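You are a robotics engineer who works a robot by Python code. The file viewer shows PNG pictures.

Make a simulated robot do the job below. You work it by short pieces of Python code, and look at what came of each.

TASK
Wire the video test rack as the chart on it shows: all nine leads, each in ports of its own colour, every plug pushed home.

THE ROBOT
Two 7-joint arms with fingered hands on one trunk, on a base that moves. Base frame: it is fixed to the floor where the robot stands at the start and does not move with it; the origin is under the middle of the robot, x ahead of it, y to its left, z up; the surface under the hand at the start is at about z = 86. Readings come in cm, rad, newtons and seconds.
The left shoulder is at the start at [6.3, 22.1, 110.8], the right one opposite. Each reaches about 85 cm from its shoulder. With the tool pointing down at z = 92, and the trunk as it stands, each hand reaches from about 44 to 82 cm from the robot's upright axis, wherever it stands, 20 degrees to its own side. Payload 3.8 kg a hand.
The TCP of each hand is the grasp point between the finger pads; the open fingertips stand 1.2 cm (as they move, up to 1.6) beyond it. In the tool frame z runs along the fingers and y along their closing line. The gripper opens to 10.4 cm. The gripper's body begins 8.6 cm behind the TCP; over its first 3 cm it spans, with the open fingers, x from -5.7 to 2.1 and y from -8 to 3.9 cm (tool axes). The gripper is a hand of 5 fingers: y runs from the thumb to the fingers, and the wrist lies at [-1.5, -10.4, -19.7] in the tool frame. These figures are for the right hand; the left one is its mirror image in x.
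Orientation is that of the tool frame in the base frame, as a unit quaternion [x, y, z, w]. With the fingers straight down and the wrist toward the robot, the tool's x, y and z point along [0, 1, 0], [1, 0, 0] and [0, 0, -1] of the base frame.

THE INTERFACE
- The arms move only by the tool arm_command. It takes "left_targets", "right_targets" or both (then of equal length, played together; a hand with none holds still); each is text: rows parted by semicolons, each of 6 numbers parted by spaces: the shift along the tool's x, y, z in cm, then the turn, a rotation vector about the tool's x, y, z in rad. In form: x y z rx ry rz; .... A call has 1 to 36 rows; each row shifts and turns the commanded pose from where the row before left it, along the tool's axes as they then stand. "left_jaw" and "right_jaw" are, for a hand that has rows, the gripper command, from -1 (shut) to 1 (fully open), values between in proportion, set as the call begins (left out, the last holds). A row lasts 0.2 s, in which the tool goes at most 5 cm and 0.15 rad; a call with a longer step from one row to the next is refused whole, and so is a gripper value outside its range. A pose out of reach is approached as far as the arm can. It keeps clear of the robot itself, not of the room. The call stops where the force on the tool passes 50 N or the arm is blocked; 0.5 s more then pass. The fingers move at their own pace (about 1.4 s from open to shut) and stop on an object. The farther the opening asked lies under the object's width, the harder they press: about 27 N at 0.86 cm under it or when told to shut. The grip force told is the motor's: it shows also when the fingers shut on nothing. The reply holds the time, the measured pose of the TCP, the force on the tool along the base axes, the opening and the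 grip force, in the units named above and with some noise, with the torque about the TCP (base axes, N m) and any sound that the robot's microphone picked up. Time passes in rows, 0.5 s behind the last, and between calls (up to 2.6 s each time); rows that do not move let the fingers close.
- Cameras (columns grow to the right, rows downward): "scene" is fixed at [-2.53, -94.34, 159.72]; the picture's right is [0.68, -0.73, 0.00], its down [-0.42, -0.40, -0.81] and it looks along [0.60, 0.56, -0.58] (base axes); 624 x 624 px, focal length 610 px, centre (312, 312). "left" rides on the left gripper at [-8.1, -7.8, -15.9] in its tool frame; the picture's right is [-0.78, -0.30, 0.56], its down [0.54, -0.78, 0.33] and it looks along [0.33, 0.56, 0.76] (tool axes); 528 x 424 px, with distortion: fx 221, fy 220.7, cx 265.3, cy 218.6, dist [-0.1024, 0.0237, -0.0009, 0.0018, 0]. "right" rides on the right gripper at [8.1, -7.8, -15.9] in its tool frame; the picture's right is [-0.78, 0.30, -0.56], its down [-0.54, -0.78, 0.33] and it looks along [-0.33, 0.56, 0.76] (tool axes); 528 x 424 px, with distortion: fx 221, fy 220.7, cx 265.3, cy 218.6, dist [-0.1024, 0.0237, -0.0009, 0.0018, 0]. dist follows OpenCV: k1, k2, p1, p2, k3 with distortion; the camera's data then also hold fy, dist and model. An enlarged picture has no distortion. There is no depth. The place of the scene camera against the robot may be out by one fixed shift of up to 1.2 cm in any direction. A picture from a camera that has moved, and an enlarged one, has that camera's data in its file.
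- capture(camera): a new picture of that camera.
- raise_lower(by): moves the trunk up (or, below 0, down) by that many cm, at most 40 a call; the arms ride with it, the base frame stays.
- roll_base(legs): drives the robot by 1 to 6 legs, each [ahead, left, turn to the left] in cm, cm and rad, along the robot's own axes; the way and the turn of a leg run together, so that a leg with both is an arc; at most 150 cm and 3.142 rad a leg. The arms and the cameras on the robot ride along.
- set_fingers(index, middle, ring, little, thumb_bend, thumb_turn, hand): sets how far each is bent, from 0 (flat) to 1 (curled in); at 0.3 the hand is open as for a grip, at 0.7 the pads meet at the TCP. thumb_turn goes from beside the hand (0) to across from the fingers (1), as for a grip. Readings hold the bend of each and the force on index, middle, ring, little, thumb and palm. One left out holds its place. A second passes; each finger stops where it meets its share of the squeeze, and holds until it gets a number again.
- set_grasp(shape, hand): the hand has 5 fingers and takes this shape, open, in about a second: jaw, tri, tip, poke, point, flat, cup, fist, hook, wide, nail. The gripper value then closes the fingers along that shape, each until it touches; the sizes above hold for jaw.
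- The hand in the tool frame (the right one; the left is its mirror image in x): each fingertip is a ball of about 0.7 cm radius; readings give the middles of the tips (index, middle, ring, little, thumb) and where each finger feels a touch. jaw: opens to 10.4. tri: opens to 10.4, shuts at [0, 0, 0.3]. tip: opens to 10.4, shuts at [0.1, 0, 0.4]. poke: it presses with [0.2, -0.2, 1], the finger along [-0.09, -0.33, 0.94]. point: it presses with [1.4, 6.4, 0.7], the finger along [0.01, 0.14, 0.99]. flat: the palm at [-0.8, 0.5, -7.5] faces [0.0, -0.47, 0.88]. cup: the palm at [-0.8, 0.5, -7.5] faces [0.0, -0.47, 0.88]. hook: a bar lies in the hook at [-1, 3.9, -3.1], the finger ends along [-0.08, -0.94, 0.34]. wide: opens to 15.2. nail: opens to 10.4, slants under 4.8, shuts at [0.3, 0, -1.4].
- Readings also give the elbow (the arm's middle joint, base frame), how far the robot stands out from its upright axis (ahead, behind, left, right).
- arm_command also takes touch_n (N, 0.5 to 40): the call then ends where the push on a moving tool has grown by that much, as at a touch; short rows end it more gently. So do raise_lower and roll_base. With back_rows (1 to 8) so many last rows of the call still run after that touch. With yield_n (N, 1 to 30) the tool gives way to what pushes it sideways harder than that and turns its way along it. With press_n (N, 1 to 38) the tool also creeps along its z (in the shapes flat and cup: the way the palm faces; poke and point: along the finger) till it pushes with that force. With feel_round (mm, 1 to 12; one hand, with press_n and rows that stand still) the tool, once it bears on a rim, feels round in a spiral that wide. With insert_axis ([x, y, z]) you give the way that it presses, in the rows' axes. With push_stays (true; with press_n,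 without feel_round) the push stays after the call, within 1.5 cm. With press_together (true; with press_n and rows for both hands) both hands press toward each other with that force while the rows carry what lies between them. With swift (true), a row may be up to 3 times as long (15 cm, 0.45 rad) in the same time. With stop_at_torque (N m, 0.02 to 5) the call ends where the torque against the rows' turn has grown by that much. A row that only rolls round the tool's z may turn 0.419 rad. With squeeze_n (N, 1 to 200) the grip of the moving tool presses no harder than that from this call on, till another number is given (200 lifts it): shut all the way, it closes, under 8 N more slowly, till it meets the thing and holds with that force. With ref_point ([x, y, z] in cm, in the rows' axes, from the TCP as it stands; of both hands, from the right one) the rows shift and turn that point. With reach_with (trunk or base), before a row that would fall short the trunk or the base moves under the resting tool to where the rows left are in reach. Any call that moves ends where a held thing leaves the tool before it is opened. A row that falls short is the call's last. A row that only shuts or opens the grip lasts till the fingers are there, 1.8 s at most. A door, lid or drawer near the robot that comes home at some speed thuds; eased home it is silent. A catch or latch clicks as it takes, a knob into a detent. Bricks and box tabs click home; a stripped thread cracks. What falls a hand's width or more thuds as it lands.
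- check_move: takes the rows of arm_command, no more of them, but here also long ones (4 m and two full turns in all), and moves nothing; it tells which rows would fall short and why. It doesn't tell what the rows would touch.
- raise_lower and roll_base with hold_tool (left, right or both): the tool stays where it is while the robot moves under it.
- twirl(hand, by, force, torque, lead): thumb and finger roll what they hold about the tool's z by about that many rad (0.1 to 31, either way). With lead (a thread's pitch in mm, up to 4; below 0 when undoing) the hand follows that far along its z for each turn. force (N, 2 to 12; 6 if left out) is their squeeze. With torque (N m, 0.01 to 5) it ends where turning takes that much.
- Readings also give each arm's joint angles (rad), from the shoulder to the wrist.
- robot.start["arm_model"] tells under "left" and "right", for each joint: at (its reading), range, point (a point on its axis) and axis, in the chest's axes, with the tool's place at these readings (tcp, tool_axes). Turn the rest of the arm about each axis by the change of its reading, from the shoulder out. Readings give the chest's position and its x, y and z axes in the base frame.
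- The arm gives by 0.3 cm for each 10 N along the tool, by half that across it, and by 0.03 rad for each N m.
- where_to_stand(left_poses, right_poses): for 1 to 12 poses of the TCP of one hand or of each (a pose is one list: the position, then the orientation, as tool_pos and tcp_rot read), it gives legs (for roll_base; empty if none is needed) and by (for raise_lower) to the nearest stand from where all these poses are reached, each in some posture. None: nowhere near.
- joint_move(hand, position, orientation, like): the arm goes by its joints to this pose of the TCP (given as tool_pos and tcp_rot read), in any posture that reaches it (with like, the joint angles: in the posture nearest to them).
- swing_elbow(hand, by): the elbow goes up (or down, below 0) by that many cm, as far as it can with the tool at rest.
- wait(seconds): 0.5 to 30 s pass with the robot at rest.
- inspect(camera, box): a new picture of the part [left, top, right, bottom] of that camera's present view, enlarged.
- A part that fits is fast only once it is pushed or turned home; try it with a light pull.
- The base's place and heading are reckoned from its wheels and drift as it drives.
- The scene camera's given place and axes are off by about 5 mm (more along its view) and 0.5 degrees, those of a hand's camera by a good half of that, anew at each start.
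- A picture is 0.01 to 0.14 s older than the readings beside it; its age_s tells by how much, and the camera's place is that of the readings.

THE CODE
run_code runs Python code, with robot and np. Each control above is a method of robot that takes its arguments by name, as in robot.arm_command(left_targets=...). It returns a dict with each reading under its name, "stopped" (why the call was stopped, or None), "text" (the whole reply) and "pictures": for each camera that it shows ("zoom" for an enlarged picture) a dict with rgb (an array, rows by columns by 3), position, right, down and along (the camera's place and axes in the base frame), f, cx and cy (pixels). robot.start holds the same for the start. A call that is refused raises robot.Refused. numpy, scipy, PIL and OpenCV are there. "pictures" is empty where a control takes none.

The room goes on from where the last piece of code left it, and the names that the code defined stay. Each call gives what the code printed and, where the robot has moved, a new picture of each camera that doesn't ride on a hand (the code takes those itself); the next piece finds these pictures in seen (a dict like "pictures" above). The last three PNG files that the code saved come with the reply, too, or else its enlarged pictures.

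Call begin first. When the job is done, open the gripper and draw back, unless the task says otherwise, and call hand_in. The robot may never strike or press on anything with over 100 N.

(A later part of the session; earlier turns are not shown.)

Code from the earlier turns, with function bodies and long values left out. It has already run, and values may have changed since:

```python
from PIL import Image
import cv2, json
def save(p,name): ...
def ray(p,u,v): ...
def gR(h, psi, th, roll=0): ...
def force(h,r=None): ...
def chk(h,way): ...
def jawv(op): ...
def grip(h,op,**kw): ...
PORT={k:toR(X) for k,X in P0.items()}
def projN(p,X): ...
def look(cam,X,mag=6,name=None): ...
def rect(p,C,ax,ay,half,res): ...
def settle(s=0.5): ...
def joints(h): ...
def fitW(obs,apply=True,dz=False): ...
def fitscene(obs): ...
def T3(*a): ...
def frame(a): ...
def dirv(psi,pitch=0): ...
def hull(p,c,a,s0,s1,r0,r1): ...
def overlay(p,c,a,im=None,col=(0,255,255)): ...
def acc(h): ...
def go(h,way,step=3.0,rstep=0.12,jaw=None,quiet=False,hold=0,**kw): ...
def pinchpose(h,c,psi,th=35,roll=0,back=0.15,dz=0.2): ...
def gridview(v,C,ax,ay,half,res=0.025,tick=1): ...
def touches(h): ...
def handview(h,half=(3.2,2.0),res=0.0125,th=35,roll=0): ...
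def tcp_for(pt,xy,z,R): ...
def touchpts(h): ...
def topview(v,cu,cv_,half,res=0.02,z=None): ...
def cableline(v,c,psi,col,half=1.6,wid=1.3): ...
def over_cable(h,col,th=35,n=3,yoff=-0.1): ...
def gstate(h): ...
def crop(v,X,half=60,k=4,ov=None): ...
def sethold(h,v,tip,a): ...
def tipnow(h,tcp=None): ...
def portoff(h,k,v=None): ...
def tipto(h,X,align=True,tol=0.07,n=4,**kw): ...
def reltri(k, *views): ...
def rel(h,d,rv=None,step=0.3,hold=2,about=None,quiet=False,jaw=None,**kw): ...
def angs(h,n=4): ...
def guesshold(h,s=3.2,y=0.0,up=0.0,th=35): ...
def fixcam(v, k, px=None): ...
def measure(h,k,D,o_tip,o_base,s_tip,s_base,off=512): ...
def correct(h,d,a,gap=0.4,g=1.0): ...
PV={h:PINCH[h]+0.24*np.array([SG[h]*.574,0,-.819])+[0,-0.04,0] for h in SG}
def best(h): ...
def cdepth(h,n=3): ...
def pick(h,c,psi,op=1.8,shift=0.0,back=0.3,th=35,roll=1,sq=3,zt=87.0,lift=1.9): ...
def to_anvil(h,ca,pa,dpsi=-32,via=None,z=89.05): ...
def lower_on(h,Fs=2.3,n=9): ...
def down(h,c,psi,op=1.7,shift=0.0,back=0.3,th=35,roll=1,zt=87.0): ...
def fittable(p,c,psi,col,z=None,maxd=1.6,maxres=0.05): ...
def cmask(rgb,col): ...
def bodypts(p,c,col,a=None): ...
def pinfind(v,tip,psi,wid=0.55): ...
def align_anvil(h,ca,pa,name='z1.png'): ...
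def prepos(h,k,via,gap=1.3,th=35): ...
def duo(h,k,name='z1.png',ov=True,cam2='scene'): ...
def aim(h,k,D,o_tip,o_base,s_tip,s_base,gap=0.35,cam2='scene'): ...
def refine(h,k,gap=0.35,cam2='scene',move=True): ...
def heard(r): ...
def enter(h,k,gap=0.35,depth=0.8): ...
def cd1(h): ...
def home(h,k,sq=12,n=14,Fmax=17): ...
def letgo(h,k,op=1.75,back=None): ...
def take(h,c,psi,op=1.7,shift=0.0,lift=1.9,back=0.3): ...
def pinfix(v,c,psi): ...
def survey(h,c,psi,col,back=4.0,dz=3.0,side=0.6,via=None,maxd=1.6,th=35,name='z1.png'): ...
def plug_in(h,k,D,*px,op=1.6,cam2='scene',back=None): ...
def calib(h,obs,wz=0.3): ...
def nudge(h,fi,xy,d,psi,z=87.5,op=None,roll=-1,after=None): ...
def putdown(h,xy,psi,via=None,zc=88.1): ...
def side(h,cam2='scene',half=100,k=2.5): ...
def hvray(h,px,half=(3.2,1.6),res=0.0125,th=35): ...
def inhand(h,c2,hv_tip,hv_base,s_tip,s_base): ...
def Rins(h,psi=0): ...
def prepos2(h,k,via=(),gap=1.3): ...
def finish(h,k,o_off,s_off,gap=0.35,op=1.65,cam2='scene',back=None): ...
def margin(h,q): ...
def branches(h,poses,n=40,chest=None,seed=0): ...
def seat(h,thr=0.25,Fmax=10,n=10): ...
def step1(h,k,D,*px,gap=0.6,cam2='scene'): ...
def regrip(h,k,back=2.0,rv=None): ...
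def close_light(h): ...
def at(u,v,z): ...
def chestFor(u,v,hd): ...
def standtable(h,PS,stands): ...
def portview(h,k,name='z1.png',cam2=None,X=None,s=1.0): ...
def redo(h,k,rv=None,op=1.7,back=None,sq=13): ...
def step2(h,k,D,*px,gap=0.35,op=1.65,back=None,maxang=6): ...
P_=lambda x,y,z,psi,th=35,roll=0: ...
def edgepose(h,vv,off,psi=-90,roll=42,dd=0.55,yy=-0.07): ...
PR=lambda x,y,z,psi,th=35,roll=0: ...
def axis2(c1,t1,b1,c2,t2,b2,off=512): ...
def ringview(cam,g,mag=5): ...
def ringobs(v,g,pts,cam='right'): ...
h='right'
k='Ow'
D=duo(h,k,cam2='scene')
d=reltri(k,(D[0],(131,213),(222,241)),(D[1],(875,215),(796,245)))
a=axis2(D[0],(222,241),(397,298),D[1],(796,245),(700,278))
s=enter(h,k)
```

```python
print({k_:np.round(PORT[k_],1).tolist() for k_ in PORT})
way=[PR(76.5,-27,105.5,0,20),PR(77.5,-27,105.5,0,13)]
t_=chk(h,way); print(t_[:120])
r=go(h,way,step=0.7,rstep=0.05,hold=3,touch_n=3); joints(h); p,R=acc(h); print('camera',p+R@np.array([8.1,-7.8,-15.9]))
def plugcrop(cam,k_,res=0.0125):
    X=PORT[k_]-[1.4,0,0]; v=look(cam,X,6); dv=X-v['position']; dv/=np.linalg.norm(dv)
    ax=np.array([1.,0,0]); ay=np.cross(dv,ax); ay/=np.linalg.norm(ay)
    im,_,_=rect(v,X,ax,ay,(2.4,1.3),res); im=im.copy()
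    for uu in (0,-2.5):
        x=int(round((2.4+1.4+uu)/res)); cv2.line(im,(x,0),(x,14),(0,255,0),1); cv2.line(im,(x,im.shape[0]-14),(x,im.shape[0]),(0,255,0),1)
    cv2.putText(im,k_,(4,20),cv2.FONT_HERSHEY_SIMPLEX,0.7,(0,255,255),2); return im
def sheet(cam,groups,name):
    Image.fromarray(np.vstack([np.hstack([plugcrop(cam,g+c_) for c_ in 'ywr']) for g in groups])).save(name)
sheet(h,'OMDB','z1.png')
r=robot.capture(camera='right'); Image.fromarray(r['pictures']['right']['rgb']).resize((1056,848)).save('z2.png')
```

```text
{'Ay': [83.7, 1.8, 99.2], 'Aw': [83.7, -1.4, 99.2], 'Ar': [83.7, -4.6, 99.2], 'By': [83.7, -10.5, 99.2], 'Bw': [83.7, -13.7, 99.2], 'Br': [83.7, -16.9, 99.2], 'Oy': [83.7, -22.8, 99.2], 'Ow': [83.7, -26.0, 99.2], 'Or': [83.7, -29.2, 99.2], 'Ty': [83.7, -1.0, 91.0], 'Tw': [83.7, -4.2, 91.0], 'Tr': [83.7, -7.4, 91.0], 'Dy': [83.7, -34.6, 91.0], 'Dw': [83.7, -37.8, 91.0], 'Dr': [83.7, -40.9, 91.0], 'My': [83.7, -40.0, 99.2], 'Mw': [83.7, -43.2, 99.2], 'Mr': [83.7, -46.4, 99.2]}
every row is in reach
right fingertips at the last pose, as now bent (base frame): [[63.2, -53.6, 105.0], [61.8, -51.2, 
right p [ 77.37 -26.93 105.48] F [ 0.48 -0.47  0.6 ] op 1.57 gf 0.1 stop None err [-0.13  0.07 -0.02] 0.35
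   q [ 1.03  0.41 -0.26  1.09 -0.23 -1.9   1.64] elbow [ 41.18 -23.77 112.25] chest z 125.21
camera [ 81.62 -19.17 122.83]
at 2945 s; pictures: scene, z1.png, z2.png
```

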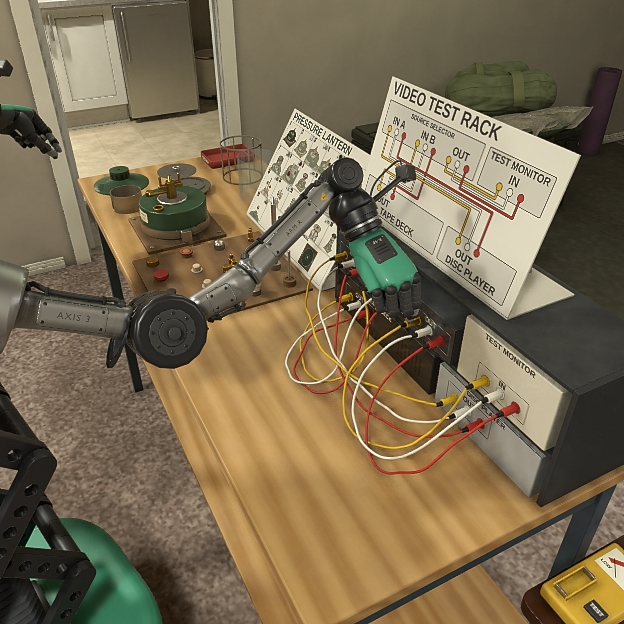

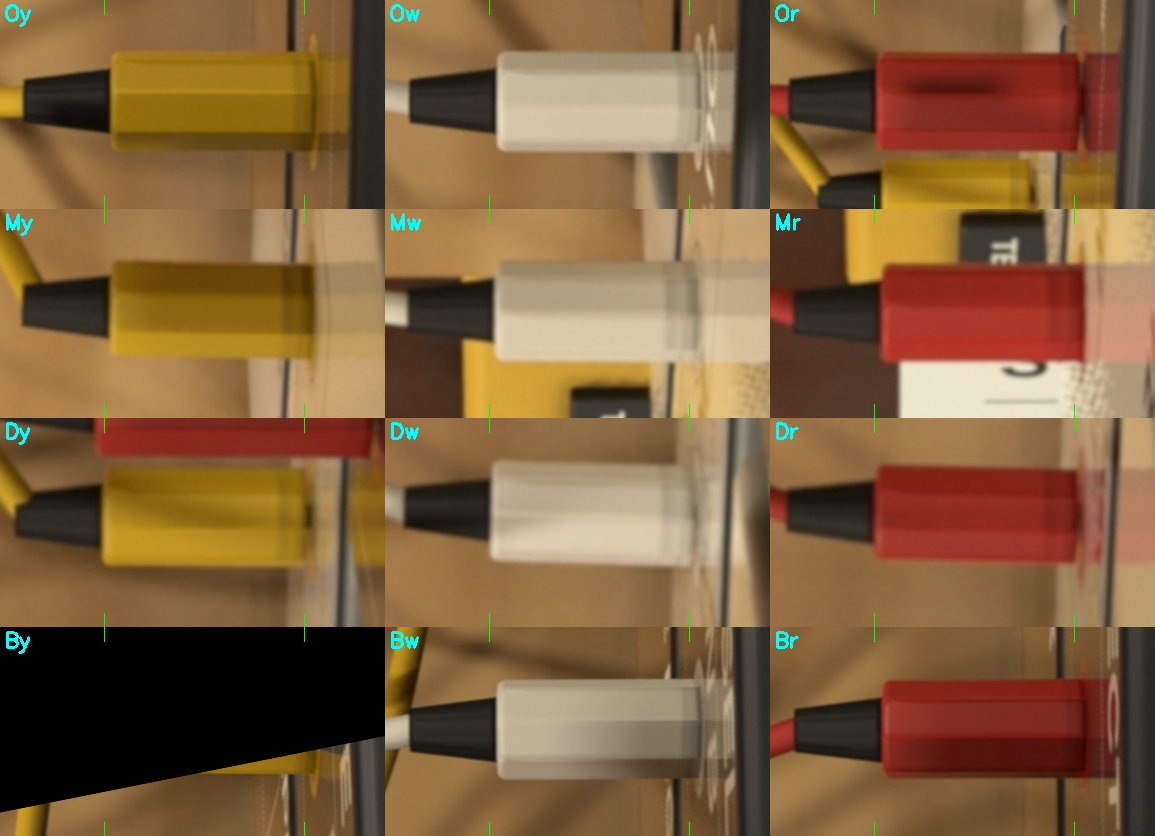

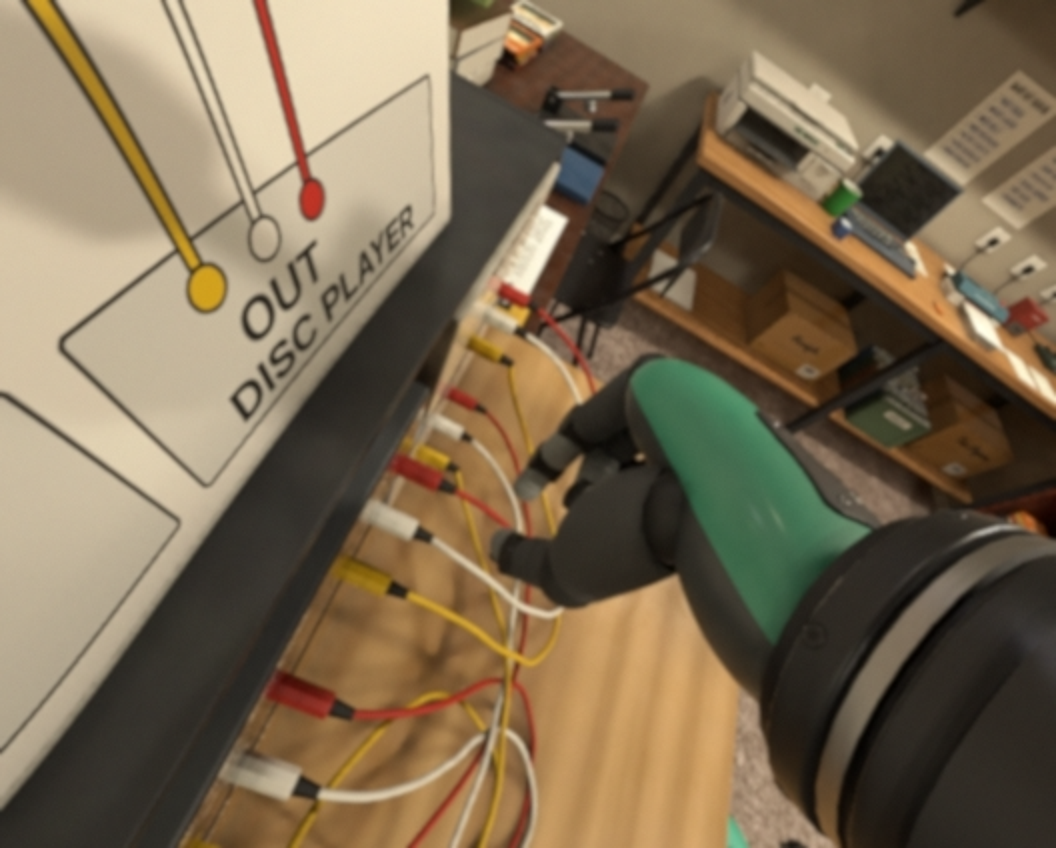

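```python
way=[PR(77.5,-15,106,3,13),PR(77.5,-5,106,5,13)]
t_=chk(h,way); print(t_[:120]); assert t_.startswith('every')
r=go(h,way,step=1.2,rstep=0.05,hold=3,touch_n=3); joints(h); p,R=acc(h); print('camera',p+R@np.array([8.1,-7.8,-15.9]))
sheet(h,'ABTO','z1.png')
r=robot.capture(camera='right'); Image.fromarray(r['pictures']['right']['rgb']).resize((1056,848)).save('z2.png')
```

```text
every row is in reach
right fingertips at the last pose, as now bent (base frame): [[70.5, -32.7, 105.7], [69.0, -30.5, 
right p [ 77.4   -5.14 106.12] F [ 0.88 -1.28 -0.7 ] op 1.57 gf 0.0 stop None err [-0.1  -0.14  0.12] 0.45
   q [ 1.27 -0.   -0.42  0.71 -0.3  -1.91  1.85] elbow [ 42.54 -10.54 117.59] chest z 125.2
camera [ 81.09   2.99 123.43]
at 2954 s; pictures: scene, z1.png, z2.png
```

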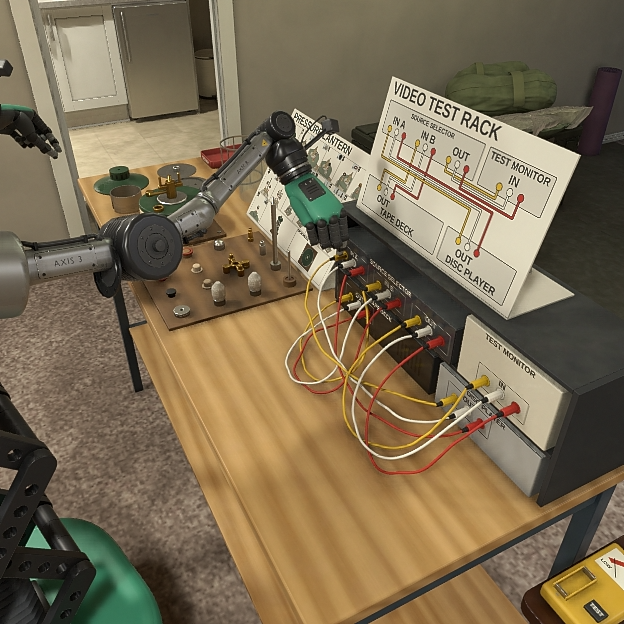

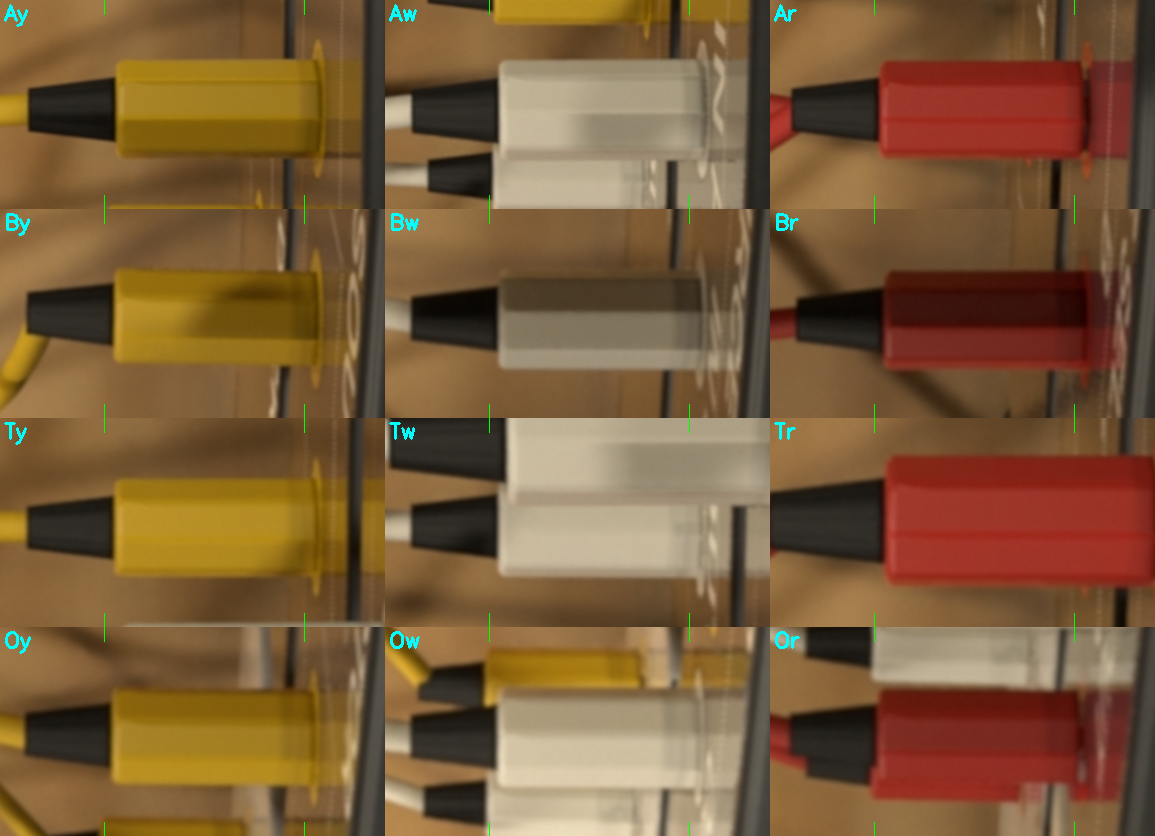

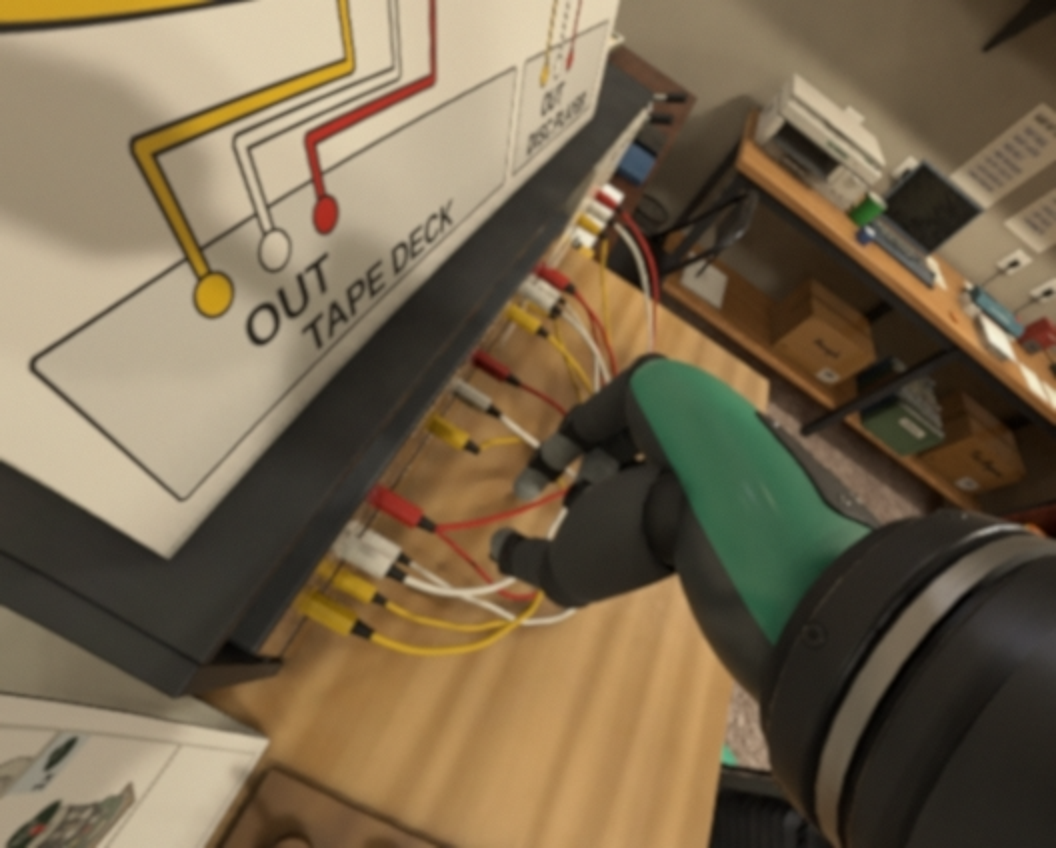

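```python
r=go(h,[PR(77.5,-11.5,106,3,13)],step=1.2,rstep=0.05,hold=3,touch_n=3); sheet(h,'T','z1.png')
def hover(h,k,th=35,back=1.65,up=2.4,via=(),psi=0):
    R=gR(h,psi,th); p=PORT[k]+[-back,0,up]-R@PV[h]
    r=go(h,list(via)+[(p+[-1.5,0,1.5],R),(p,R)],step=0.7,rstep=0.05,hold=3,touch_n=3,jaw=jawv(1.7))
    if r['stopped']: raise RuntimeError('stopped')
    pb,R=best(h); rel(h,p-pb,quiet=True,hold=3); print(gstate(h)); joints(h)
k='Ar'; hover(h,k,via=[PR(76.5,-7,105.5,0,30)]); portview(h,k,'z2.png');
```

```text
right p [ 77.63 -11.36 105.87] F [-0.1   0.28 -0.9 ] op 1.57 gf 0.0 stop None err [ 0.13  0.14 -0.13] 0.23
right p [ 81.76  -4.76 101.55] F [ 0.3   0.64 -0.6 ] op 1.72 gf 0.0 stop None err [-0.06 -0.01 -0.04] 0.11
op 1.72 gf 0.1 f [0.0, 0.0, 0.0, 0.0, 0.0, 0.0] tips [0.1  1.56 0.36] [-0.02 -1.71  0.3 ] dist 3.27 ang []
   q [ 1.12  0.01 -0.47  0.76 -0.44 -1.64  2.24] elbow [ 41.1  -11.16 113.39] chest z 125.22
at 2964 s; pictures: scene, z1.png, z2.png
```

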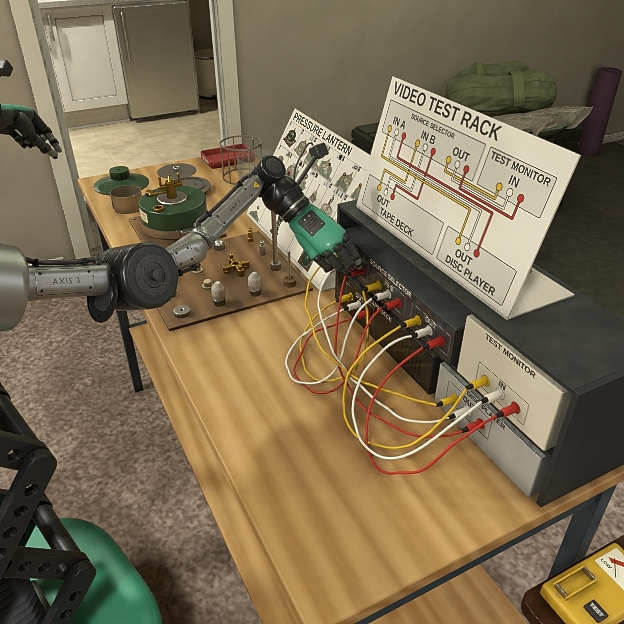

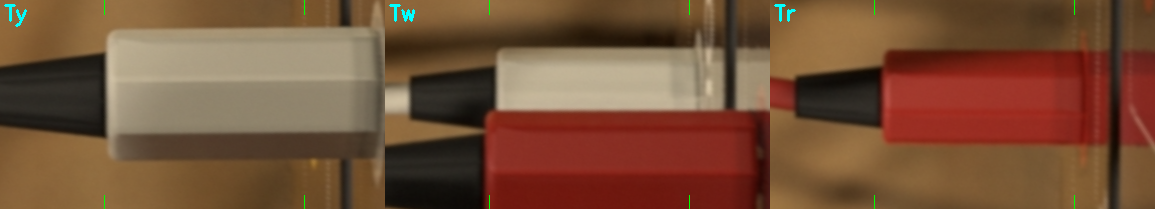

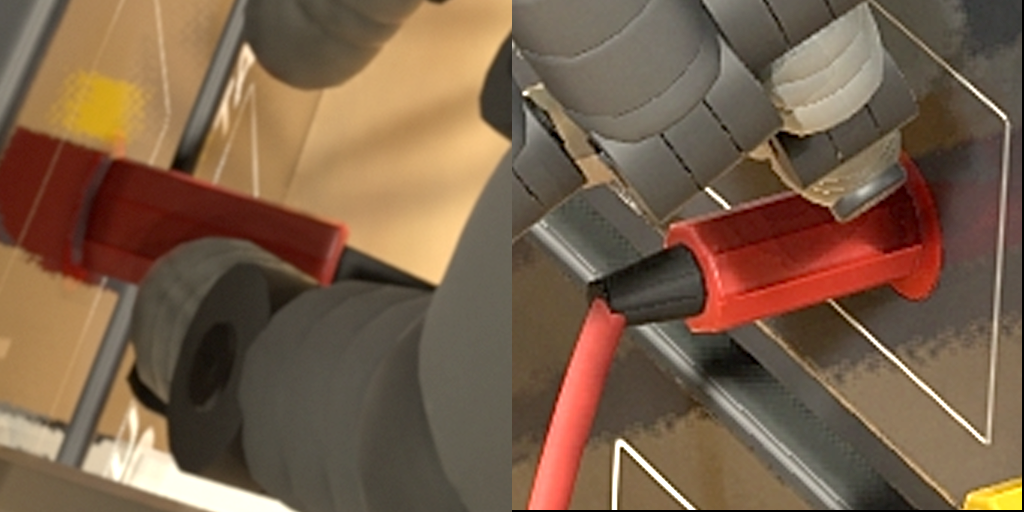

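```python
def repress(h,k,drop=2.4,Fmax=12.5,n=9,op=1.65,back=None):
    r=rel(h,[0,0,-(drop-0.9)],step=0.3,touch_n=2.5,hold=1,quiet=True)
    if not r['stopped']: r=rel(h,[0,0,-0.9],step=0.15,touch_n=2.5,hold=3)
    if r['stopped']: portview(h,k,'z2.png'); raise RuntimeError('touch on the way down')
    return squeezepush(h,k,Fmax,n,op,back)
def squeezepush(h,k,Fmax=12.5,n=9,op=1.65,back=None):
    for i in range(3):
        r=grip(h,0.3,squeeze_n=6); r=settle(0.6); cd=cdepth(h,4); print(force(h),gstate(h),cd)
        if cd is None: portview(h,k,'z2.png'); raise RuntimeError('no contact')
        if abs(cd-0.19)<0.09: break
        grip(h,1.75,squeeze_n=3); settle(0.6); rel(h,[0,0,float(np.clip(-(cd-0.19)*1.6,-0.3,0.3))],step=0.1,hold=4)
    else:
        portview(h,k,'z2.png'); raise RuntimeError('no good pinch')
    grip(h,0,squeeze_n=12); hi=0
    for i in range(n):
        F=force(h); lat=np.clip(0.03*F,-0.08,0.08)*(np.abs(F)>1.2)
        r=rel(h,[0.15,lat[1],lat[2]],step=0.06,hold=4,touch_n=10,quiet=True); F=force(h); cd=cd1(h); print('  ',F,r[h+'_finger forces'][0],r[h+'_finger forces'][4],cd)
        if r['stopped'] or F[0]<-Fmax or np.hypot(F[1],F[2])>5 or cd is None: break
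    portview(h,k,'z2.png'); letgo(h,k,op=op,back=back)
repress(h,k)
```

```text
[81.81 -4.75 99.32] F [ 0.1  -0.28  0.5 ] 0.0 0.7
[ 1.94 -0.69  1.6 ] op 1.01 gf 5.6 f [5.9, 0.0, 0.1, 0.0, 5.2, 0.1] tips [0.16 1.11 0.41] [ 0.14 -1.18  0.28] dist 2.29 ang [2, 16] 0.28139125
   [81.88 -4.8  99.11] F [ 0.3  -0.85  1.4 ] 0.0 1.3
[ 0.75  0.27 -0.1 ] op 1.04 gf 5.9 f [5.3, 0.0, 0.0, 0.0, 4.5, 0.0] tips [0.13 1.01 0.47] [ 0.07 -1.21  0.38] dist 2.22 ang [-25, -22] 0.06070750000000001
   [81.9  -4.88 99.33] F [ 0.2  -0.57 -0.1 ] 0.0 0.1
[-0.88 -0.21  0.3 ] op 0.65 gf 6.0 f [6.1, 0.1, 0.0, 0.0, 5.4, 0.1] tips [0.1  1.11 0.53] [ 0.05 -1.21  0.36] dist 2.33 ang [-2, -13] 0.2718625
   [-3.2   0.35 -0.1 ] 12.0 11.8 0.23502499999999998
   [-5.09  0.   -0.4 ] 12.5 11.7 0.24198999999999998
   [-6.94 -0.76 -0.1 ] 12.5 12.0 0.26736499999999996
   [-8.82 -1.74  0.  ] 13.1 11.4 0.30222499999999997
   [-11.92  -0.18  -0.4 ] 12.4 12.1 0.313285
   [-14.02   0.35  -0.4 ] 12.4 12.2 0.291165
 open [ 0.23 -0.66  0.8 ] [0.0, 0.0, 0.1, 0.0, 0.8, 0.0]
at 3005 s; pictures: scene, z2.png, z3.png
```

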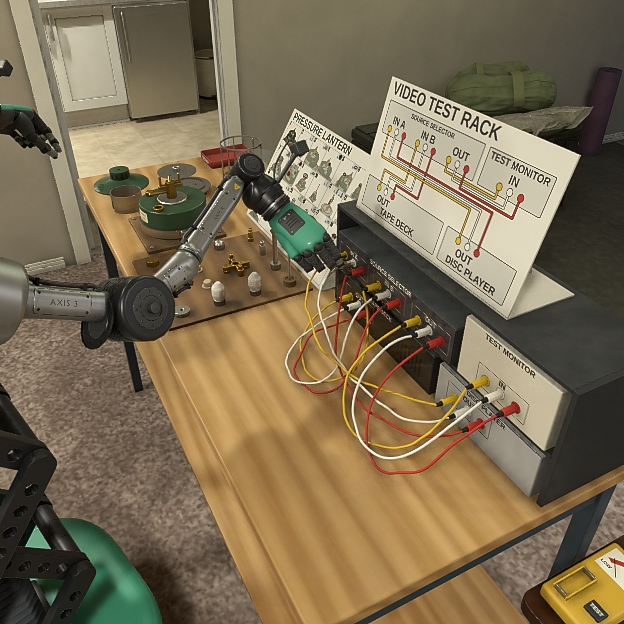

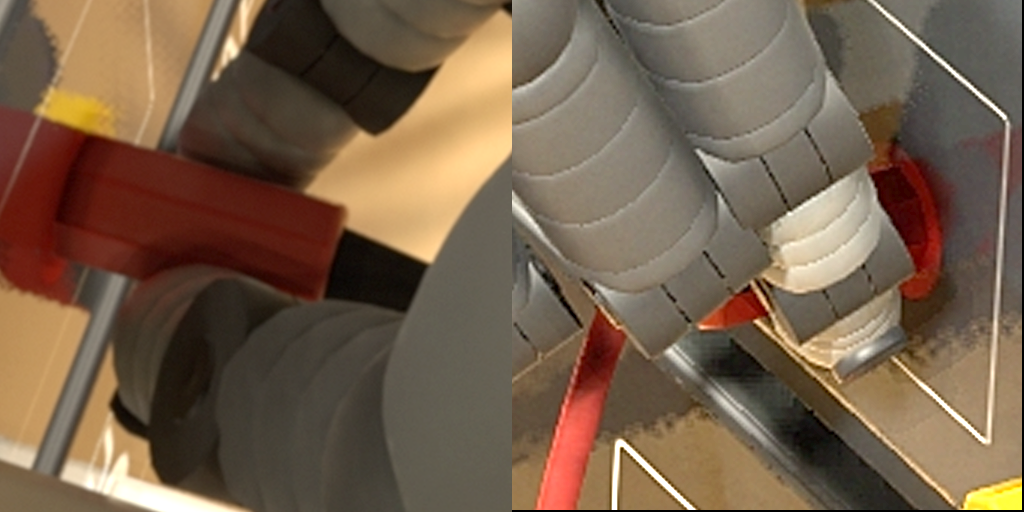

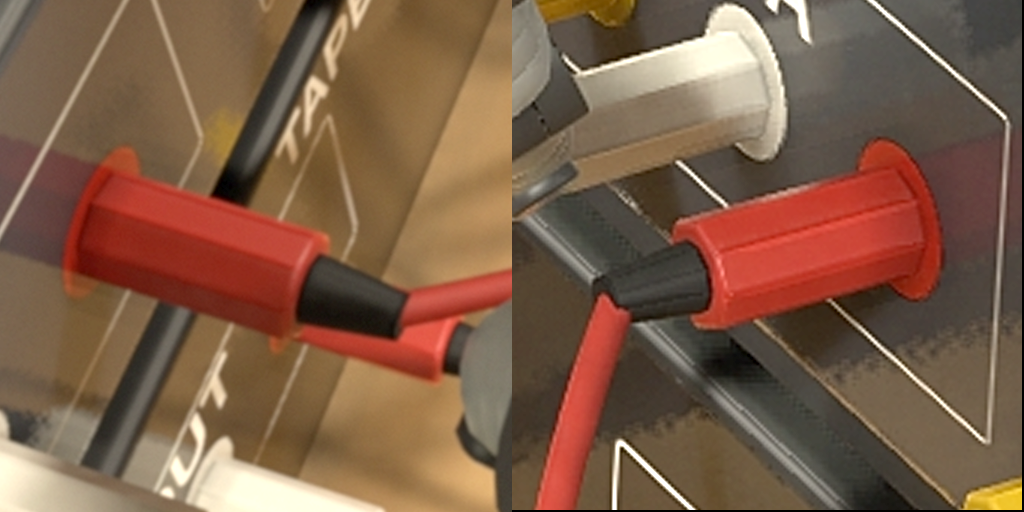

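```python
k='Or'; hover(h,k,via=[PR(76,-7,105,0,35),PR(76,-28,105,0,35)]); portview(h,k,'z1.png'); repress(h,k,drop=2.45)
```

```text
right p [ 81.88 -29.47 101.73] F [-0.26  0.12  0.  ] op 1.86 gf 0.0 stop None err [ 0.06 -0.12  0.13] 0.21
op 1.86 gf 0.0 f [0.1, 0.1, 0.0, 0.0, 0.0, 0.1] tips [-0.02  1.55  0.47] [-0.08 -1.62  0.32] dist 3.17 ang []
   q [ 0.81  0.46 -0.2   1.2  -0.28 -1.52  1.91] elbow [ 38.22 -25.9  107.8 ] chest z 125.18
   [ 81.81 -29.4   99.08] F [ 0.57 -1.92  1.9 ] 0.0 0.9
[1.53 1.07 0.4 ] op 0.76 gf 6.1 f [4.9, 0.1, 0.0, 0.0, 6.4, 0.0] tips [0.17 1.07 0.36] [-0.08 -1.16  0.32] dist 2.24 ang [-6, -10] 0.16906749999999998
   [-2.46  1.57  0.8 ] 10.2 11.2 0.08631
   [-4.72  0.45  0.  ] 11.4 11.6 0.213325
   [-7.81  1.38 -0.7 ] 11.5 11.7 0.18136999999999998
   [-9.42 -0.36 -0.4 ] 11.5 12.0 0.221515
   [-12.59  -0.1   -0.4 ] 11.6 11.9 0.17318
 open [ 0.67 -1.89  1.  ] [0.0, 0.1, 0.0, 0.0, 2.3, 0.0]
at 3045 s; pictures: scene, z1.png, z2.png, z3.png
```

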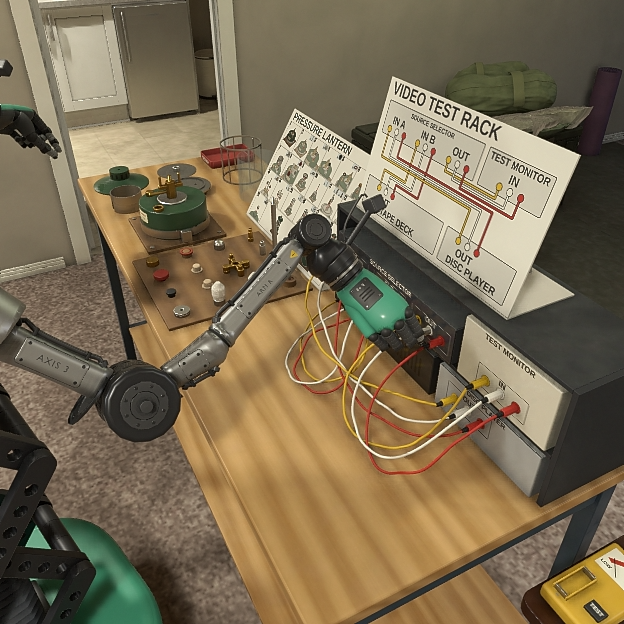

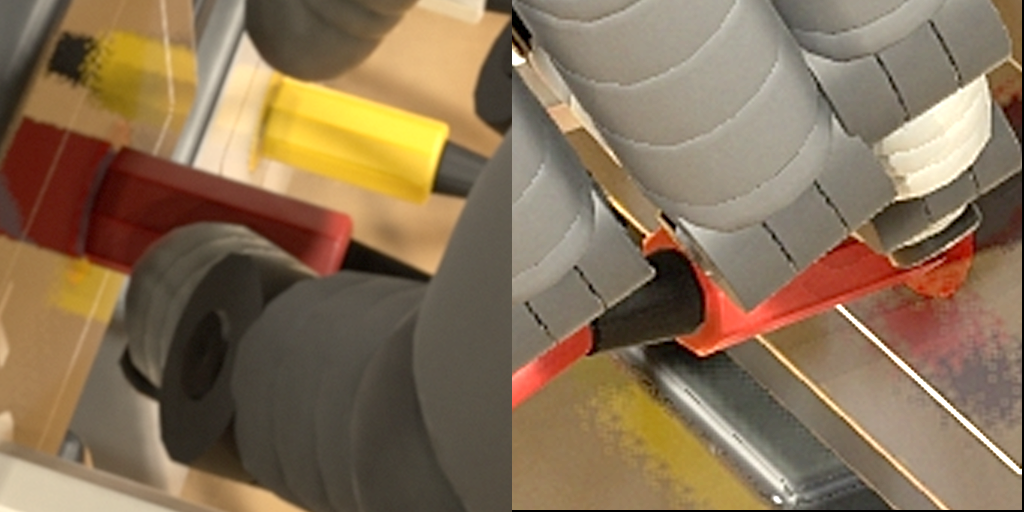

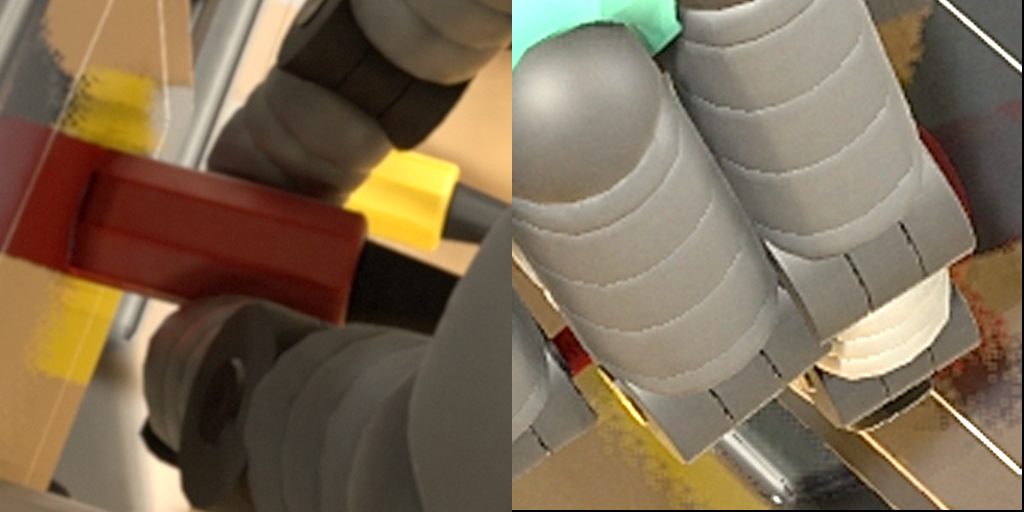

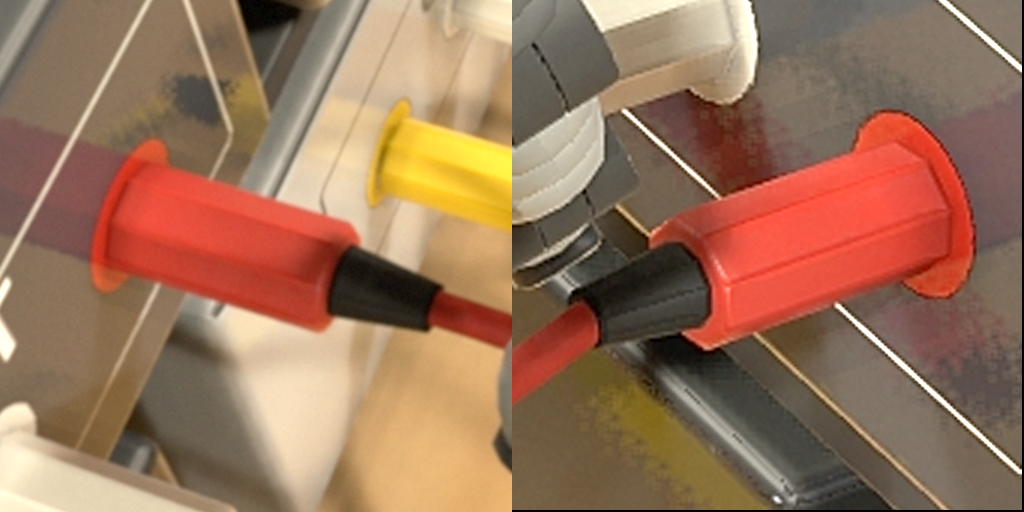

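```python
r=go(h,[PR(74,-27,107,0,30)],step=0.8,rstep=0.05,hold=3,touch_n=3)
Xc=np.array([75,-38,93.])
vs=look('scene',Xc,3.4); vr=look('right',Xc+[1,-3,0],2.6); print(vr['position'])
Image.fromarray(vs['rgb']).resize((1248,1248),Image.LANCZOS).save('z1.png')
Image.fromarray(vr['rgb']).resize((1056,848),Image.LANCZOS).save('z2.png')
```

```text
right p [ 74.13 -26.84 107.04] F [-0.79  0.14  0.5 ] op 1.7 gf 0.1 stop None err [0.13 0.16 0.04] 0.15
[ 73.   -18.58 125.32]
at 3048 s; pictures: scene, z1.png, z2.png
```

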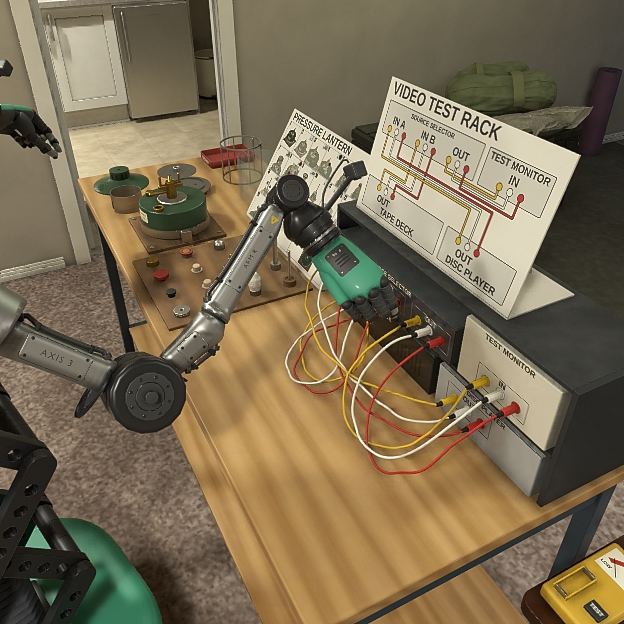

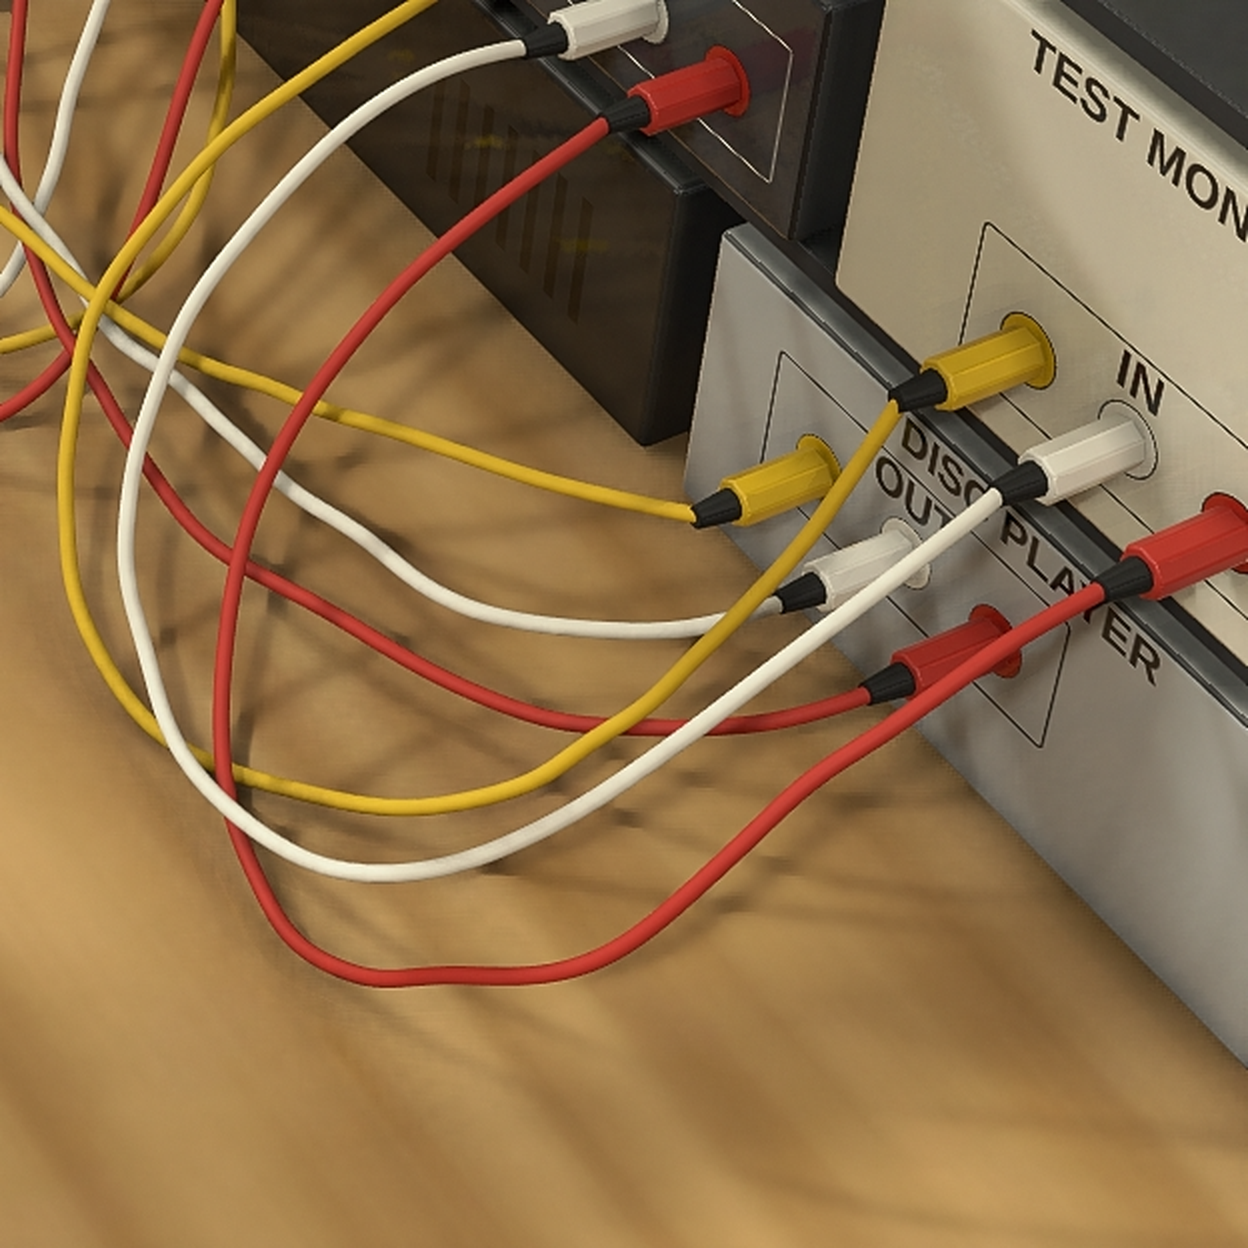

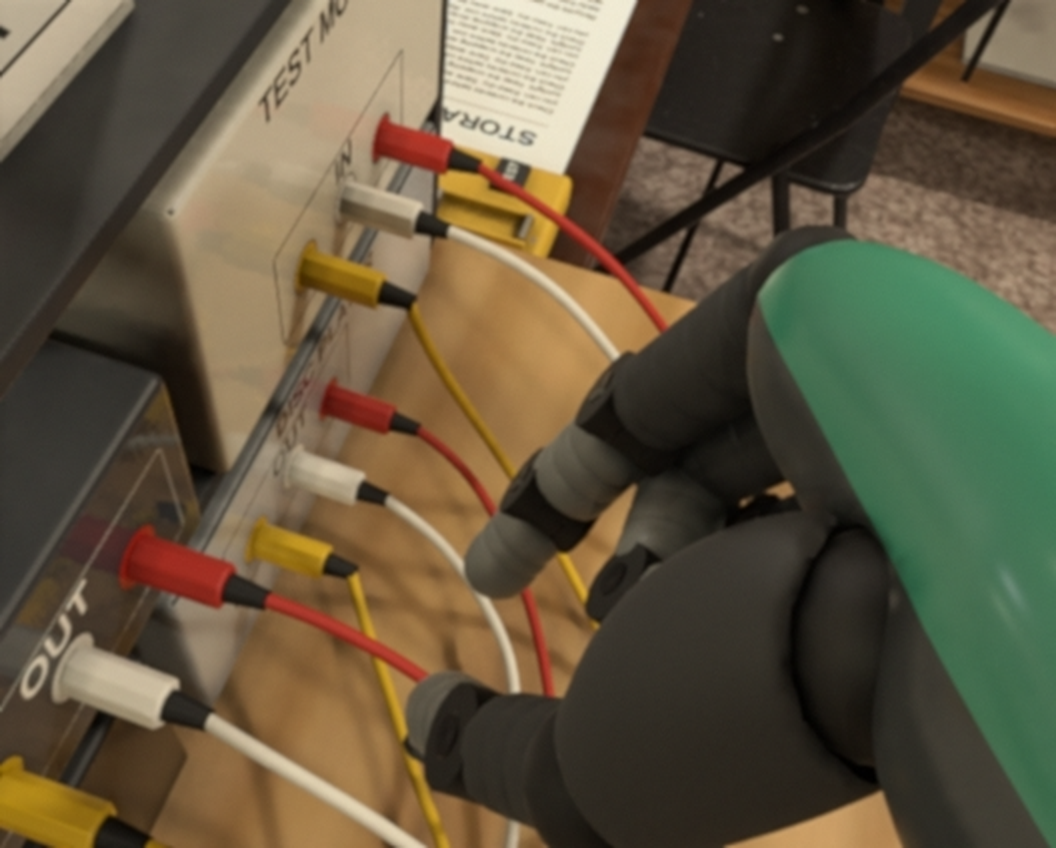

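```python
def curve3(ps,pr):
    pr=np.array(pr,float)/2; dense=np.vstack([np.linspace(pr[i],pr[i+1],40) for i in range(len(pr)-1)]); out=[]
    for x,y in ps:
        o,d_=ray(vs,x/2,y/2); ts=np.linspace(80,125,900); X=o+ts[:,None]*d_
        e=[np.min(np.linalg.norm(dense-projN(vr,x_),axis=1)) for x_ in X]; i=int(np.argmin(e)); out.append(X[i]); print('  ',X[i],round(e[i],1))
    return np.array(out)
print('My'); CMy=curve3([(893,405),(820,520),(740,610),(650,700),(550,770)],[(412,308),(450,385),(510,470),(575,575),(595,620)])
print('Mw'); CMw=curve3([(995,495),(900,570),(800,650),(700,725)],[(448,232),(520,265),(580,315),(615,358)])
print('Or'); COr=curve3([(605,125),(540,170),(470,225)],[(268,602),(350,635),(425,680)])
print('Dr'); CDr=curve3([(865,697),(750,725),(600,722),(450,680)],[(420,432),(465,470),(497,515),(530,600),(550,695)])
print('Dw'); CDw=curve3([(775,605),(650,630),(500,615),(380,545)],[(388,500),(440,540),(490,615),(515,690),(512,840)])
print('Dy'); CDy=curve3([(692,517),(550,480),(400,430)],[(354,573),(378,660),(415,770),(440,845)])
```

```text
My
   [ 80.16 -39.84  98.91] 0.4
   [ 78.77 -39.71  95.96] 0.5
   [ 77.1  -39.48  93.73] 0.3
   [ 75.25 -39.08  91.39] 0.5
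   [ 73.32 -38.3   89.31] 0.4
Mw
   [ 80.15 -43.17  99.07] 0.2
   [ 77.57 -43.4   98.24] 0.2
   [ 75.28 -43.27  96.83] 0.4
   [ 73.21 -42.89  95.22] 10.4
Or
   [ 80.16 -29.2   99.13] 0.8
   [ 78.32 -29.28  98.51] 0.4
   [ 76.44 -29.27  97.55] 0.5
Dr
   [ 80.03 -40.85  90.81] 0.6
   [ 77.59 -39.92  90.22] 0.3
   [ 75.15 -37.68  89.39] 0.4
   [ 73.15 -34.59  88.86] 0.6
Dw
   [ 79.99 -37.62  90.86] 0.2
   [ 77.27 -36.55  90.35] 0.4
   [ 74.71 -34.21  89.93] 0.4
   [ 73.29 -31.22  90.24] 0.6
Dy
   [ 80.03 -34.37  90.86] 0.5
   [ 77.95 -31.55  90.6 ] 0.6
   [ 75.59 -28.55  90.76] 0.3
at 3048 s; pictures: none, as the robot has not moved
```

```python
k='Dy'; R=gR(h,0,42); p=PORT[k]+[-1.65,0,0]-R@PV[h]; zt=R[:,2]
way=[(np.r_[73.5,p[1]-0.6,105],R),(p-7*zt+[0,-0.6,1.5],R),(p-3*zt+[0,-0.3,1.3],R),(p+[-0.6,0,2.0],R)]
t_=chk(h,way+[(p+[1,0,0],R),(p+[1,-6.3,0],R)]); print(t_[:200]); assert t_.startswith('every')
r=go(h,way[:1],step=1.0,rstep=0.06,hold=1,touch_n=3)
r=go(h,way[1:],step=0.5,rstep=0.05,hold=3,touch_n=3); joints(h); print(gstate(h),touches(h))
portview(h,k,'z1.png'); save(look('scene',Xc+[2,2,2],3.4),'z2.png')
r=robot.capture(camera='right'); Image.fromarray(r['pictures']['right']['rgb']).resize((1056,848)).save('z3.png')
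```

```text
every row is in reach
right fingertips at the last pose, as now bent (base frame): [[63.7, -68.7, 90.6], [60.4, -65.5, 93.7], [58.9, -64.7, 93.3], [57.7, -64.1, 93.0], [64.6, -65.7, 90.6]]
right p [ 73.55 -35.38 105.02] F [ 0.13 -0.06 -0.4 ] op 1.7 gf 0.1 stop None err [ 0.05 -0.08  0.02] 0.2
right p [ 81.27 -34.68  93.03] F [0.37 0.77 0.3 ] op 1.7 gf 0.1 stop None err [0.05 0.02 0.09] 0.35
   q [ 0.6   0.5  -0.12  1.17 -0.32 -1.22  2.08] elbow [ 34.2  -28.03 104.71] chest z 125.33
op 1.70 gf 0.1 f [0.1, 0.0, 0.1, 0.1, 0.0, 0.0] tips [0.12 1.5  0.36] [ 0.05 -1.6   0.35] dist 3.10 ang [] []
at 3059 s; pictures: scene, z1.png, z2.png, z3.png
```

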